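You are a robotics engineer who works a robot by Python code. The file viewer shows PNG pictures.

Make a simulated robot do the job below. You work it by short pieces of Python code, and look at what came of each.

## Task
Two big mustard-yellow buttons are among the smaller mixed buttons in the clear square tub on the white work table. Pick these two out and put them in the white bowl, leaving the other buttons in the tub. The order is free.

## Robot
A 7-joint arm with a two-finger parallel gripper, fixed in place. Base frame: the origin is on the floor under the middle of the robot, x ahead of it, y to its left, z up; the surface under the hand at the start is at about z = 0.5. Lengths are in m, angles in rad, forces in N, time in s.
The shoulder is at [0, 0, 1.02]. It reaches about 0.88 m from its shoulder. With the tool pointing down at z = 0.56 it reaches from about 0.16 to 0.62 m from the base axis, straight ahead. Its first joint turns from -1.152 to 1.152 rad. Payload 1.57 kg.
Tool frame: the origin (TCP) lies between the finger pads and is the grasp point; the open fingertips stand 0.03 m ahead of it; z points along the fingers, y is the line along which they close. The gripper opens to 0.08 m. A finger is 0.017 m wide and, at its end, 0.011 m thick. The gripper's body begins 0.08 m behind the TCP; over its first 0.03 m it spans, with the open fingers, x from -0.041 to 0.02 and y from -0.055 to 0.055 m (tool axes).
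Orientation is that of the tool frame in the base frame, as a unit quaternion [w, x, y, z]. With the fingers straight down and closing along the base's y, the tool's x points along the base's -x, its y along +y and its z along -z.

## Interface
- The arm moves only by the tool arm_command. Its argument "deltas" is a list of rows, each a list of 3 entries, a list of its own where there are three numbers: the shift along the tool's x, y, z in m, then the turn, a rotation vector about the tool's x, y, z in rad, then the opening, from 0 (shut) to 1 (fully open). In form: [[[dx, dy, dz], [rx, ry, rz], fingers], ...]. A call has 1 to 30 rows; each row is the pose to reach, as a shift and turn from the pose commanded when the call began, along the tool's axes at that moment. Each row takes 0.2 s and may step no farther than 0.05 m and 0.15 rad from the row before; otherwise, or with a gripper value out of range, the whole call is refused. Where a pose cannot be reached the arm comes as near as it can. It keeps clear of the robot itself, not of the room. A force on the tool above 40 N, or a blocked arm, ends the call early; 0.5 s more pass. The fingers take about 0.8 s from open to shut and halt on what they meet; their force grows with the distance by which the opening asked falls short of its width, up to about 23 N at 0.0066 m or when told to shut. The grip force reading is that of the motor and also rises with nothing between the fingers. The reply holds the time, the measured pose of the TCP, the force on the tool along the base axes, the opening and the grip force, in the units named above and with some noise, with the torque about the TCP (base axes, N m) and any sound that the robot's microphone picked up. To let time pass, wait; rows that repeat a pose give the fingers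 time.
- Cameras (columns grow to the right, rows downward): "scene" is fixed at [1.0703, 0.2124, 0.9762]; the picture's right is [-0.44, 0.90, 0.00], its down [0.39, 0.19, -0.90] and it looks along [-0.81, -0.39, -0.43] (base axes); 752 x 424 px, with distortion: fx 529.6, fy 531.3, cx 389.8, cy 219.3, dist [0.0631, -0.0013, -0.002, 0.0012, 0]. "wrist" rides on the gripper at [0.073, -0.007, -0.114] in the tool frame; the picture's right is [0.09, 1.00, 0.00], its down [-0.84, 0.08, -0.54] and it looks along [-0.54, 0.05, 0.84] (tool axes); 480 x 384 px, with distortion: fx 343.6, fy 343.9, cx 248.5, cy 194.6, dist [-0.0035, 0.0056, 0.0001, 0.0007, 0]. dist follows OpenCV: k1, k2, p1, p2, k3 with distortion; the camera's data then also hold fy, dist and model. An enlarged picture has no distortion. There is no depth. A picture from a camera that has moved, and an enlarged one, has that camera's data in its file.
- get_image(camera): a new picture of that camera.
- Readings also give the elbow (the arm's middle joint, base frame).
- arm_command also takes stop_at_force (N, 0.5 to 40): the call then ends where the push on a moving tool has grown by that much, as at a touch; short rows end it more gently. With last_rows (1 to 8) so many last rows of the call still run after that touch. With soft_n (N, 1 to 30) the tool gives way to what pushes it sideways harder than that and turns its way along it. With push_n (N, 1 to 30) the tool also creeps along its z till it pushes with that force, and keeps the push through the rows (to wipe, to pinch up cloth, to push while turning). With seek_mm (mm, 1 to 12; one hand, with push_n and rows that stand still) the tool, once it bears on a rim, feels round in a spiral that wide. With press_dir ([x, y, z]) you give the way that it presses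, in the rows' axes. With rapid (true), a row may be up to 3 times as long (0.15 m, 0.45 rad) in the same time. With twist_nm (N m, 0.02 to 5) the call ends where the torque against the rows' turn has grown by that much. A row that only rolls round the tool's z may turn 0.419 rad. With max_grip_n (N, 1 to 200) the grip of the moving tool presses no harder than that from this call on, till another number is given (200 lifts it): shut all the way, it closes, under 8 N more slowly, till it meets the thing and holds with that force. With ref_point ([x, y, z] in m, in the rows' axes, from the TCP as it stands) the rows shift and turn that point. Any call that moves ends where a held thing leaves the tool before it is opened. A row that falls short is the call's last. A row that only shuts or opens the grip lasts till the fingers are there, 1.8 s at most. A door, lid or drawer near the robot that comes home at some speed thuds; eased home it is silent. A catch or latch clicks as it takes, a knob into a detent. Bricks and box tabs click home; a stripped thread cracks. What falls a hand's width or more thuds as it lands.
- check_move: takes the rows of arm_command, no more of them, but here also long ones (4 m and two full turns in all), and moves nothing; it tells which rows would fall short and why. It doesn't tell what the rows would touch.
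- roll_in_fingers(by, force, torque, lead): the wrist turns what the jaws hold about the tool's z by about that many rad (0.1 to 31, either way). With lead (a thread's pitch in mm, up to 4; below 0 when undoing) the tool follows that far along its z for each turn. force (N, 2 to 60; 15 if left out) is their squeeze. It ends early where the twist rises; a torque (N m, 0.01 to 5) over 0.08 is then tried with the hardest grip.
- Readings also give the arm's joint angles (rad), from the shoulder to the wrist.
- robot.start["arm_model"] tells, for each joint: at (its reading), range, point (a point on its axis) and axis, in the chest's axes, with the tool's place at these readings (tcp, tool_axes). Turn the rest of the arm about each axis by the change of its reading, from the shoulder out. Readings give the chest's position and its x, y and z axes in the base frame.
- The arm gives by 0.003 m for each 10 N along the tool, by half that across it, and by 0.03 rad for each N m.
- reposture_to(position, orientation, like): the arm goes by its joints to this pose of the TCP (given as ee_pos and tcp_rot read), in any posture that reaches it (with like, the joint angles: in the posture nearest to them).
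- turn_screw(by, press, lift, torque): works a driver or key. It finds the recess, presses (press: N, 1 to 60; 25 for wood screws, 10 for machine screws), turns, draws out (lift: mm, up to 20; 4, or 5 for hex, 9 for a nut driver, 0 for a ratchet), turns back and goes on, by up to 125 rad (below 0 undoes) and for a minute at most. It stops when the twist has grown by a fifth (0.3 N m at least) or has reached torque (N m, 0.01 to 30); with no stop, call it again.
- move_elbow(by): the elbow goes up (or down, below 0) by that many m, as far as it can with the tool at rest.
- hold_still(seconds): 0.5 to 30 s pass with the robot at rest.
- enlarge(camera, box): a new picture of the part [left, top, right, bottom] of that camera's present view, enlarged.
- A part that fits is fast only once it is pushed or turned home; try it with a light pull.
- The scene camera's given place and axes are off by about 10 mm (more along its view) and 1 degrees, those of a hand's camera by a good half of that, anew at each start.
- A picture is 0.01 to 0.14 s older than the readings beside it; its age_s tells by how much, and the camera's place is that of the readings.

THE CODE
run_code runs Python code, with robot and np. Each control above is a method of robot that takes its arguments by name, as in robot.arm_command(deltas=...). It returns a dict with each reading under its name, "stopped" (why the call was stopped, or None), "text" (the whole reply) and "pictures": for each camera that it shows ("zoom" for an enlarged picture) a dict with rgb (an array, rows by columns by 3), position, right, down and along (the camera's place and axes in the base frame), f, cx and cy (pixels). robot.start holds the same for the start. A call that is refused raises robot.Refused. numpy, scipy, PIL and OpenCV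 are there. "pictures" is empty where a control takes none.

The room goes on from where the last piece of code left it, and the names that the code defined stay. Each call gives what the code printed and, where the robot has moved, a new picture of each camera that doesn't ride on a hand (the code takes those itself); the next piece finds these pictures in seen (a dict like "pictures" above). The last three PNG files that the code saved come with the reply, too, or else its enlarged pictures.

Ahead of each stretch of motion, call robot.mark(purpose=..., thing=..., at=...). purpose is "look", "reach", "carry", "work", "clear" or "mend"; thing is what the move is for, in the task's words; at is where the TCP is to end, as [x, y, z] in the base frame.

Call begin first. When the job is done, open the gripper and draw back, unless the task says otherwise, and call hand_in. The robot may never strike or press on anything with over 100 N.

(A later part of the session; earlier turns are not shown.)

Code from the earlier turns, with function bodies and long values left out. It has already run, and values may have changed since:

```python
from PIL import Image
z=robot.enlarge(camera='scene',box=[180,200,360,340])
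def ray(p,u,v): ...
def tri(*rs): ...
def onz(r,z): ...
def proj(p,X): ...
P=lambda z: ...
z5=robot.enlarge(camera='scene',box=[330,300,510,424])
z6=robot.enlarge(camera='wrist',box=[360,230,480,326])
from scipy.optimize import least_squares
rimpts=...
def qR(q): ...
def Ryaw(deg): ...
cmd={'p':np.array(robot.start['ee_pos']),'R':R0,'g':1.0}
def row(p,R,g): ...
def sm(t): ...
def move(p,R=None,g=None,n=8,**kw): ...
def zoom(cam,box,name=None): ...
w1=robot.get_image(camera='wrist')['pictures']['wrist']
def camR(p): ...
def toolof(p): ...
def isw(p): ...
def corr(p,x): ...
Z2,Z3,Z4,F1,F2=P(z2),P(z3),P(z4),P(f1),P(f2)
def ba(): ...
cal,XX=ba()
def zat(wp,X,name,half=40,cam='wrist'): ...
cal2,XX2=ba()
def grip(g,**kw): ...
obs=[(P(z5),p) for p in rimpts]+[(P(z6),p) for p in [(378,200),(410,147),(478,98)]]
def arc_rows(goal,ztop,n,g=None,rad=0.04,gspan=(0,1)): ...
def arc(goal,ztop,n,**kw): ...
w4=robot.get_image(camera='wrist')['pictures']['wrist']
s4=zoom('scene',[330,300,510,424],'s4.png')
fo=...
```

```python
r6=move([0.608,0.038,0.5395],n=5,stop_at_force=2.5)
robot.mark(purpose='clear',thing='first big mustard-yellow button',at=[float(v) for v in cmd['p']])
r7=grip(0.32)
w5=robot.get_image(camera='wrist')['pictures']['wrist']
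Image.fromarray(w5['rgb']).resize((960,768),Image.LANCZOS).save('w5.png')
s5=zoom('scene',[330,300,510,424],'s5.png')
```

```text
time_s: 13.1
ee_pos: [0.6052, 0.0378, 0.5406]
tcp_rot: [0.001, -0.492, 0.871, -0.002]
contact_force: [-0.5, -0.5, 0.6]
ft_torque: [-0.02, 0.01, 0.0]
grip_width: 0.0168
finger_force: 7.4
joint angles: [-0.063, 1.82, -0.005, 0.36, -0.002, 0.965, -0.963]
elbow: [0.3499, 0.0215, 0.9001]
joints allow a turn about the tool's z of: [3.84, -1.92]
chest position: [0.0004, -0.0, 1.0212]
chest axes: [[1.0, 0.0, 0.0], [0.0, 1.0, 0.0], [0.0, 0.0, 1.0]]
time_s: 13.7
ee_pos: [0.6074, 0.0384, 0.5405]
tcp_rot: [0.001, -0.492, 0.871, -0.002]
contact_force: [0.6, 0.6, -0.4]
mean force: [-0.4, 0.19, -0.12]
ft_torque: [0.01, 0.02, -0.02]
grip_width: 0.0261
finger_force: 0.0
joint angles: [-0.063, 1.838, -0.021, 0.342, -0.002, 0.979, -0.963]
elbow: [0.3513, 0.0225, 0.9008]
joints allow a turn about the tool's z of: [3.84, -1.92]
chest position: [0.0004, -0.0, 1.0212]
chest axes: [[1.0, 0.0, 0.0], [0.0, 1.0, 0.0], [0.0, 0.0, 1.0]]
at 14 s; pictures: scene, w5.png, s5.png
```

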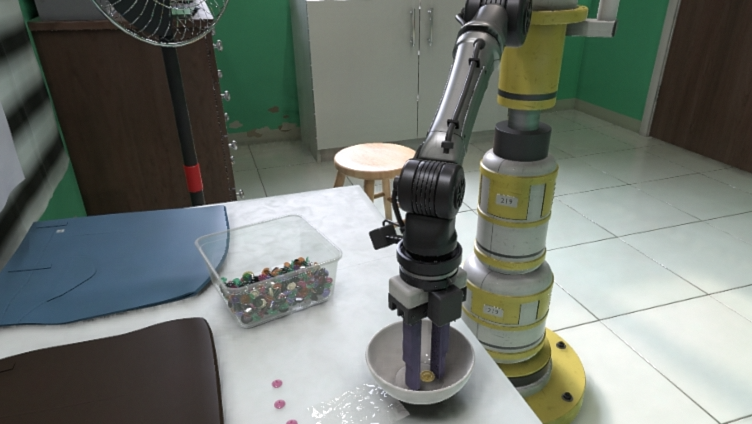

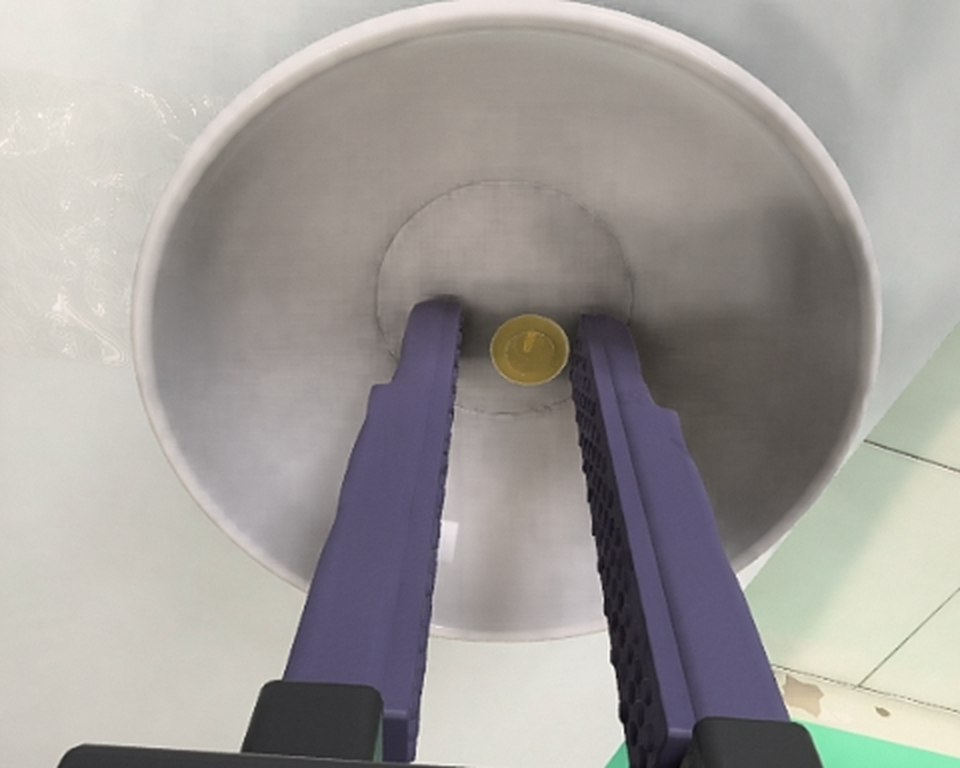

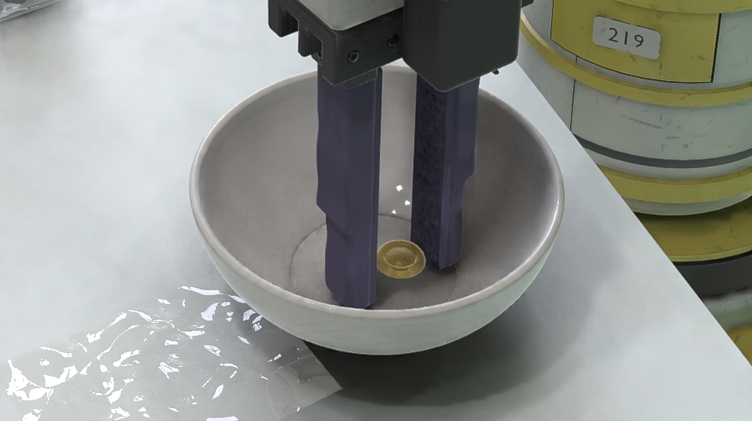

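```python
robot.mark(purpose='reach',thing='second big mustard-yellow button',at=[0.5107,-0.3094,0.534])
r8=arc([0.5107,-0.3092,0.556],0.638,20,g=0.40,gspan=(0.2,0.6))
w6=robot.get_image(camera='wrist')['pictures']['wrist']
Image.fromarray(w6['rgb']).resize((960,768),Image.LANCZOS).save('w6.png')
b6=zat(w6,XX['B'],'b6.png')
s6=zoom('scene',[330,300,510,424],'s6.png')
```

```text
every row is in reach
time_s: 18.1
ee_pos: [0.5101, -0.308, 0.557]
tcp_rot: [0.001, -0.492, 0.871, 0.0]
contact_force: [0.2, 0.6, -0.4]
ft_torque: [-0.01, 0.0, -0.02]
grip_width: 0.0316
finger_force: 0.1
joint angles: [0.546, 1.606, 0.148, 0.555, 0.002, 0.833, -1.576]
elbow: [0.312, -0.1876, 0.9518]
joints allow a turn about the tool's z of: [4.538, -1.396]
chest position: [0.0004, -0.0, 1.0212]
chest axes: [[1.0, 0.0, 0.0], [0.0, 1.0, 0.0], [0.0, 0.0, 1.0]]
b6.png pred [242.7344 193.1655]
at 18 s; pictures: scene, w6.png, b6.png, s6.png
```

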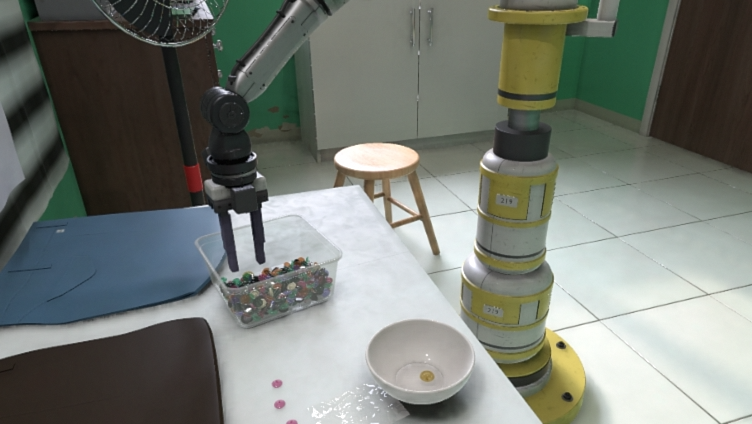

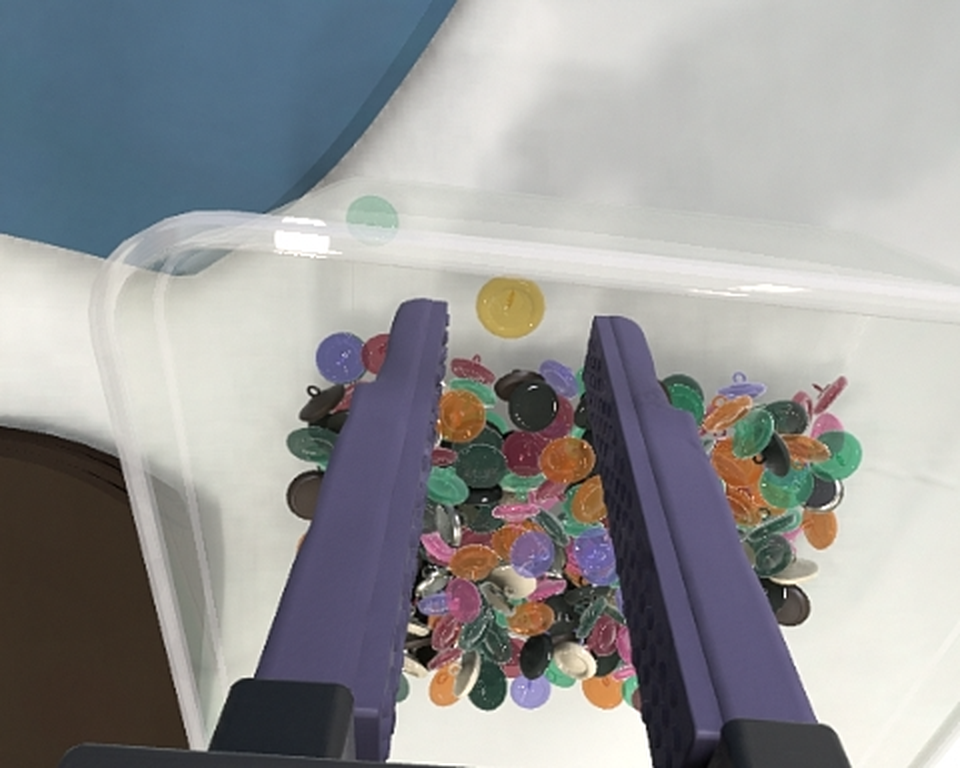

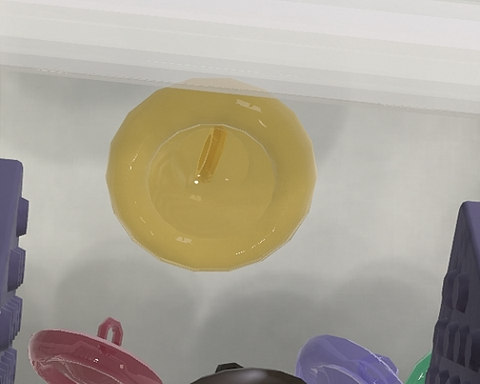

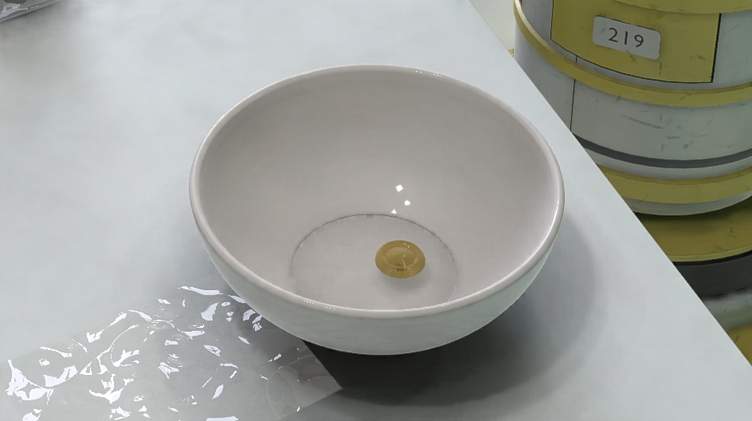

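```python
q=corr(b6,cal);X=onz(ray(q,211,175),0.5097);T=toolof(b6);d=T[1].inv().apply(X-T[0]);print(X,d,T[0])
off=cmd['R'].apply([d[0]-0.0005,d[1],0]);assert np.linalg.norm(off)<0.004
goal=cmd['p']+off;goal[2]=0.5335;print(goal)
r9=move(goal,n=5,stop_at_force=3)
if not r9['stopped']:
    r10=grip(0.0,max_grip_n=9)
w7=robot.get_image(camera='wrist')['pictures']['wrist']
b7=zat(w7,XX['B'],'b7.png',half=60)
fo=[(w5,(u/2,v/2)) for u,v in [(376,295),(395,232),(445,191),(500,180),(570,197),(615,240),(634,300),(550,409),(490,413),(390,350)]]
r=least_squares(lambda x:[np.linalg.norm(onz(ray(corr(p,cal),*uv),0.507)[:2]-x[:2])-x[2] for p,uv in fo],[0.607,0.03,0.03]);print('bowl',r.x,toolof(w5)[0])
print('btn',tri(ray(corr(w5,cal),265,174.5),ray(corr(s6,cal),400,259)))
```

```text
[ 0.5124 -0.3109  0.5097] [ 0.0004 -0.0014  0.0465] [ 0.5113 -0.3099  0.5562]
[ 0.512  -0.3099  0.5335]
time_s: 19.6
ee_pos: [0.5115, -0.3108, 0.5335]
tcp_rot: [0.001, -0.492, 0.871, 0.0]
contact_force: [0.1, 0.7, -0.3]
ft_torque: [-0.03, 0.03, -0.01]
grip_width: 0.0316
finger_force: 0.1
joint angles: [0.546, 1.749, 0.07, 0.429, 0.002, 0.894, -1.576]
elbow: [0.3066, -0.1851, 0.9145]
joints allow a turn about the tool's z of: [4.538, -1.396]
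chest position: [0.0004, -0.0, 1.0212]
chest axes: [[1.0, 0.0, 0.0], [0.0, 1.0, 0.0], [0.0, 0.0, 1.0]]
time_s: 20.8
ee_pos: [0.512, -0.3107, 0.5334]
tcp_rot: [0.001, -0.492, 0.871, 0.0]
contact_force: [0.2, -0.6, 0.4]
mean force: [0.1, -0.11, 0.14]
ft_torque: [-0.04, -0.01, 0.02]
grip_width: 0.0168
finger_force: 7.7
joint angles: [0.546, 1.752, 0.066, 0.426, 0.002, 0.897, -1.576]
elbow: [0.3066, -0.1851, 0.9145]
joints allow a turn about the tool's z of: [4.538, -1.396]
chest position: [0.0004, -0.0, 1.0212]
chest axes: [[1.0, 0.0, 0.0], [0.0, 1.0, 0.0], [0.0, 0.0, 1.0]]
b7.png pred [240.2549 192.5147]
bowl [0.6088 0.0306 0.0295] [0.6089 0.0383 0.5388]
btn (array([0.6055, 0.0412, 0.5131]), [0.0018205761285770667, 0.0018205761285769698])
at 21 s; pictures: scene, b7.png
```

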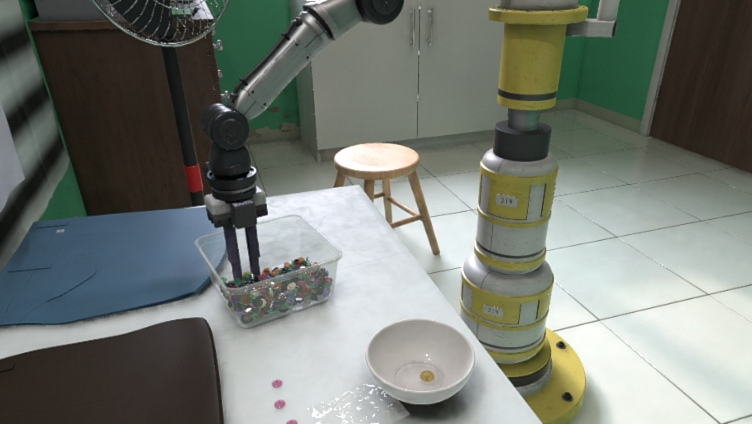

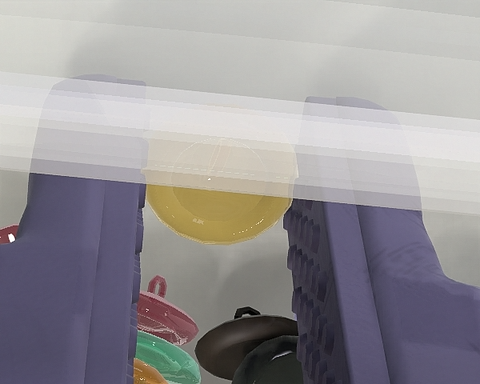

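```python
robot.mark(purpose='carry',thing='second big mustard-yellow button',at=[0.6025,0.019,0.5415])
r11=arc([0.6025,0.019,0.553],0.638,20)
if not r11['stopped'] and r11['grip_width']>0.014:
    r12=move([0.6025,0.019,0.5415],n=3,stop_at_force=2.5)
w8=robot.get_image(camera='wrist')['pictures']['wrist']
Image.fromarray(w8['rgb']).resize((960,768),Image.LANCZOS).save('w8.png')
s8=zoom('scene',[330,300,510,424],'s8.png')
```

```text
every row is in reach
time_s: 25.1
ee_pos: [0.6025, 0.0187, 0.5529]
tcp_rot: [0.001, -0.492, 0.871, 0.0]
contact_force: [0.5, -0.2, 0.7]
ft_torque: [-0.02, 0.0, -0.03]
grip_width: 0.0168
finger_force: 8.2
joint angles: [-0.031, 1.67, 0.108, 0.475, 0.002, 0.887, -0.998]
elbow: [0.3594, 0.0102, 0.9369]
joints allow a turn about the tool's z of: [4.014, -1.92]
chest position: [0.0004, -0.0, 1.0212]
chest axes: [[1.0, 0.0, 0.0], [0.0, 1.0, 0.0], [0.0, 0.0, 1.0]]
time_s: 26.1
ee_pos: [0.602, 0.0188, 0.5412]
tcp_rot: [0.001, -0.492, 0.871, 0.0]
contact_force: [-0.4, -0.1, -0.4]
ft_torque: [0.0, 0.01, 0.02]
grip_width: 0.0168
finger_force: 7.8
joint angles: [-0.031, 1.747, 0.066, 0.414, 0.002, 0.915, -0.998]
elbow: [0.3537, 0.0099, 0.9163]
joints allow a turn about the tool's z of: [4.014, -1.92]
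chest position: [0.0004, -0.0, 1.0212]
chest axes: [[1.0, 0.0, 0.0], [0.0, 1.0, 0.0], [0.0, 0.0, 1.0]]
at 26 s; pictures: scene, w8.png, s8.png
```

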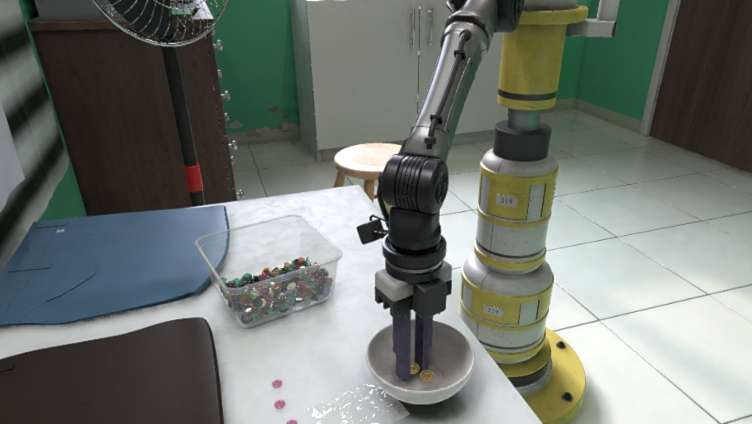

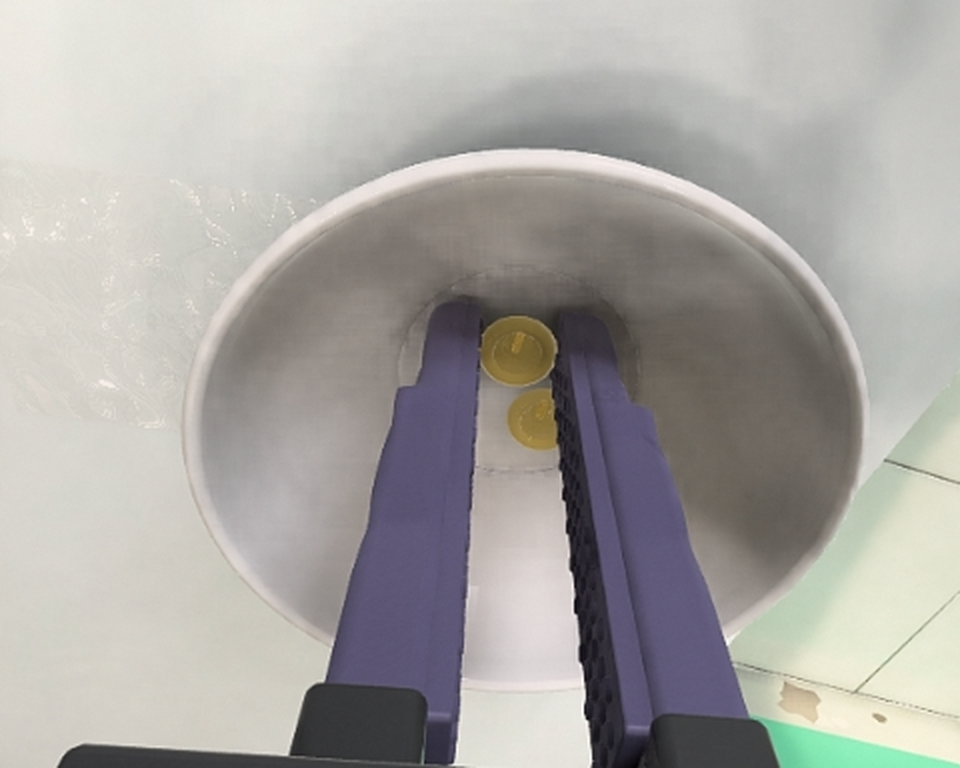

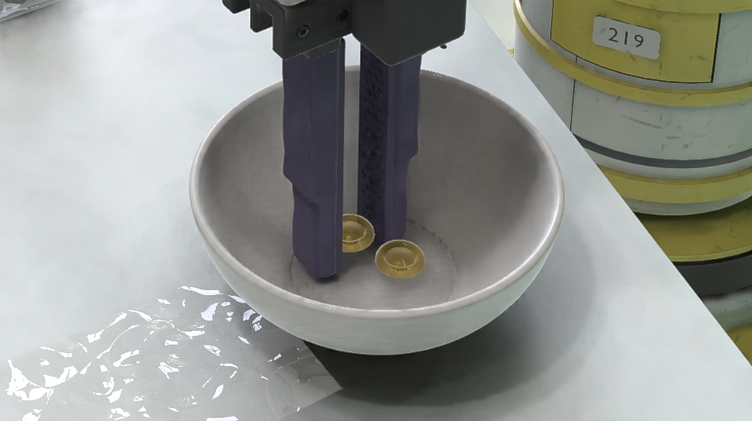

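```python
robot.mark(purpose='clear',thing='second big mustard-yellow button',at=[0.6025,0.019,0.72])
r13=grip(0.29)
p0=cmd['p'].copy();goal=np.array([0.6025,0.019,0.72]);rows=[]
for i in range(1,10):
    s=sm(i/9);rows.append(row(p0+s*(goal-p0),cmd['R'],0.29+0.71*np.clip((s-0.25)/0.7,0,1)))
r14=robot.arm_command(deltas=rows);print(r14['text']);cmd.update(p=goal,g=1.0)
w9=robot.get_image(camera='wrist')['pictures']['wrist']
Image.fromarray(w9['rgb']).resize((960,768),Image.LANCZOS).save('w9.png')
s9=zoom('scene',[330,300,510,424],'s9.png')
t9=zoom('scene',[180,200,360,340],'t9.png')
```

```text
time_s: 26.7
ee_pos: [0.602, 0.0187, 0.5413]
tcp_rot: [0.002, -0.492, 0.871, 0.0]
contact_force: [-0.2, 0.4, -0.3]
mean force: [-0.13, 0.32, -0.02]
ft_torque: [0.02, 0.03, -0.02]
grip_width: 0.0236
finger_force: 0.1
joint angles: [-0.031, 1.745, 0.066, 0.414, 0.002, 0.913, -0.998]
elbow: [0.3537, 0.0099, 0.9163]
joints allow a turn about the tool's z of: [4.014, -1.92]
chest position: [0.0004, -0.0, 1.0212]
chest axes: [[1.0, 0.0, 0.0], [0.0, 1.0, 0.0], [0.0, 0.0, 1.0]]
time_s: 28.8
ee_pos: [0.6034, 0.0195, 0.7201]
tcp_rot: [0.001, -0.491, 0.871, 0.001]
contact_force: [1.0, 0.3, 0.0]
ft_torque: [0.02, 0.0, 0.01]
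grip_width: 0.0799
finger_force: 0.0
joint angles: [-0.031, 1.164, 0.232, 0.838, 0.003, 0.908, -1.0]
elbow: [0.356, 0.0121, 1.0961]
joints allow a turn about the tool's z of: [4.014, -1.92]
chest position: [0.0004, -0.0, 1.0212]
chest axes: [[1.0, 0.0, 0.0], [0.0, 1.0, 0.0], [0.0, 0.0, 1.0]]
at 29 s; pictures: scene, w9.png, s9.png, t9.png
```

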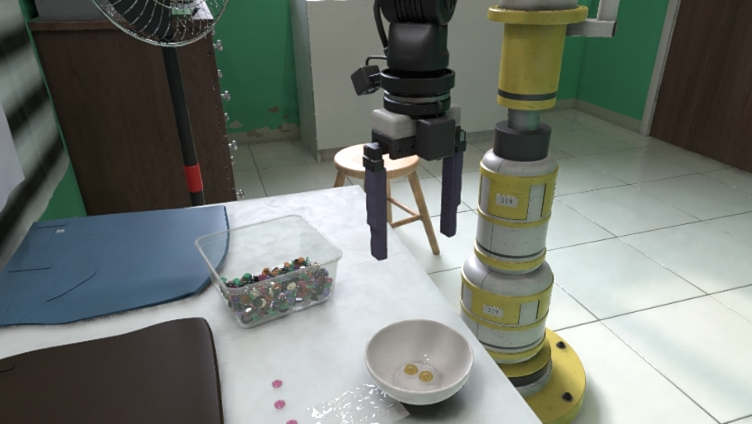

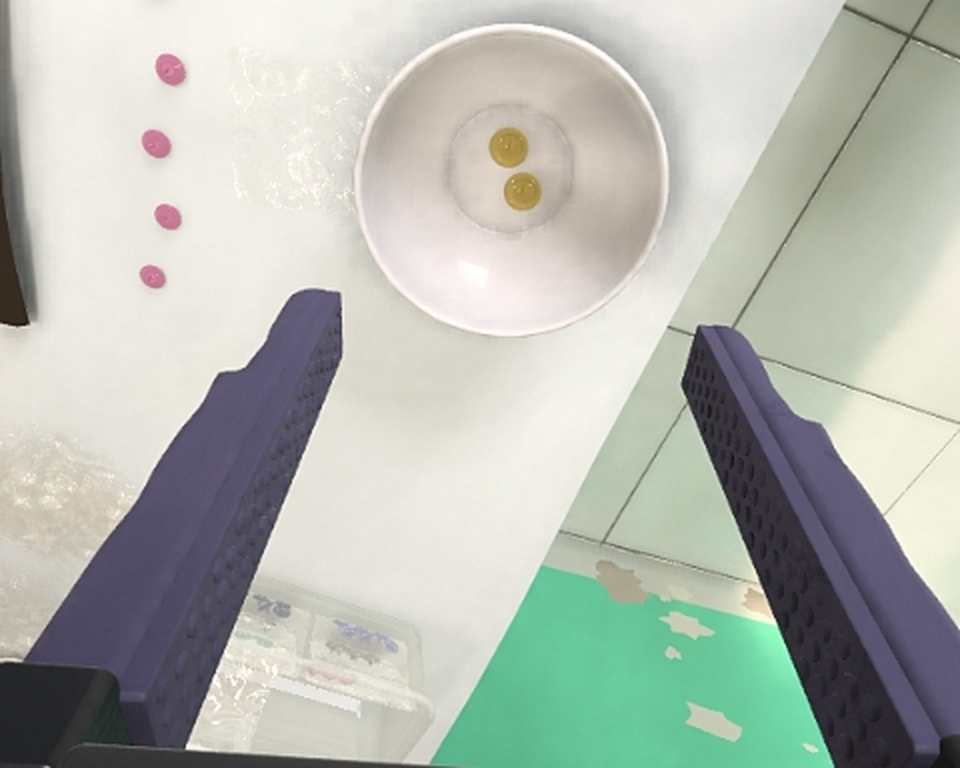

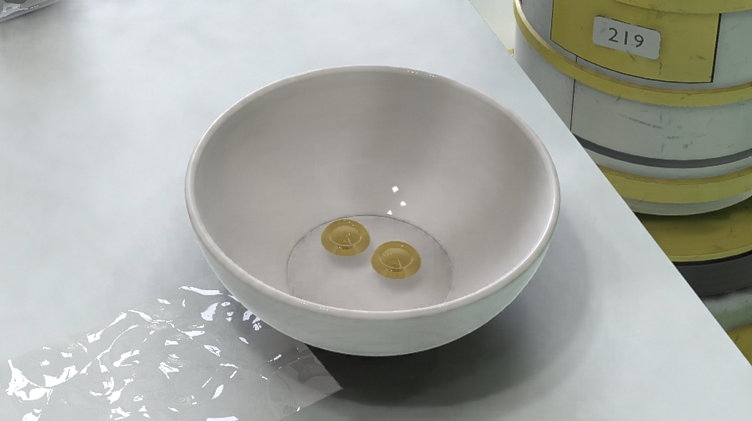

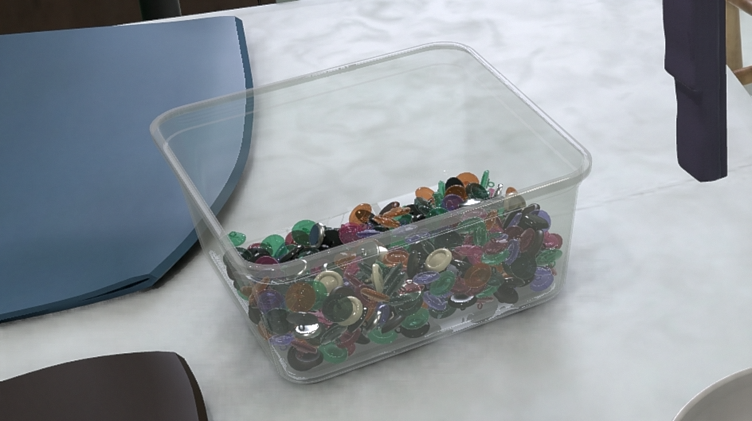

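Request:
hand_in()

```text
Handed in.
```

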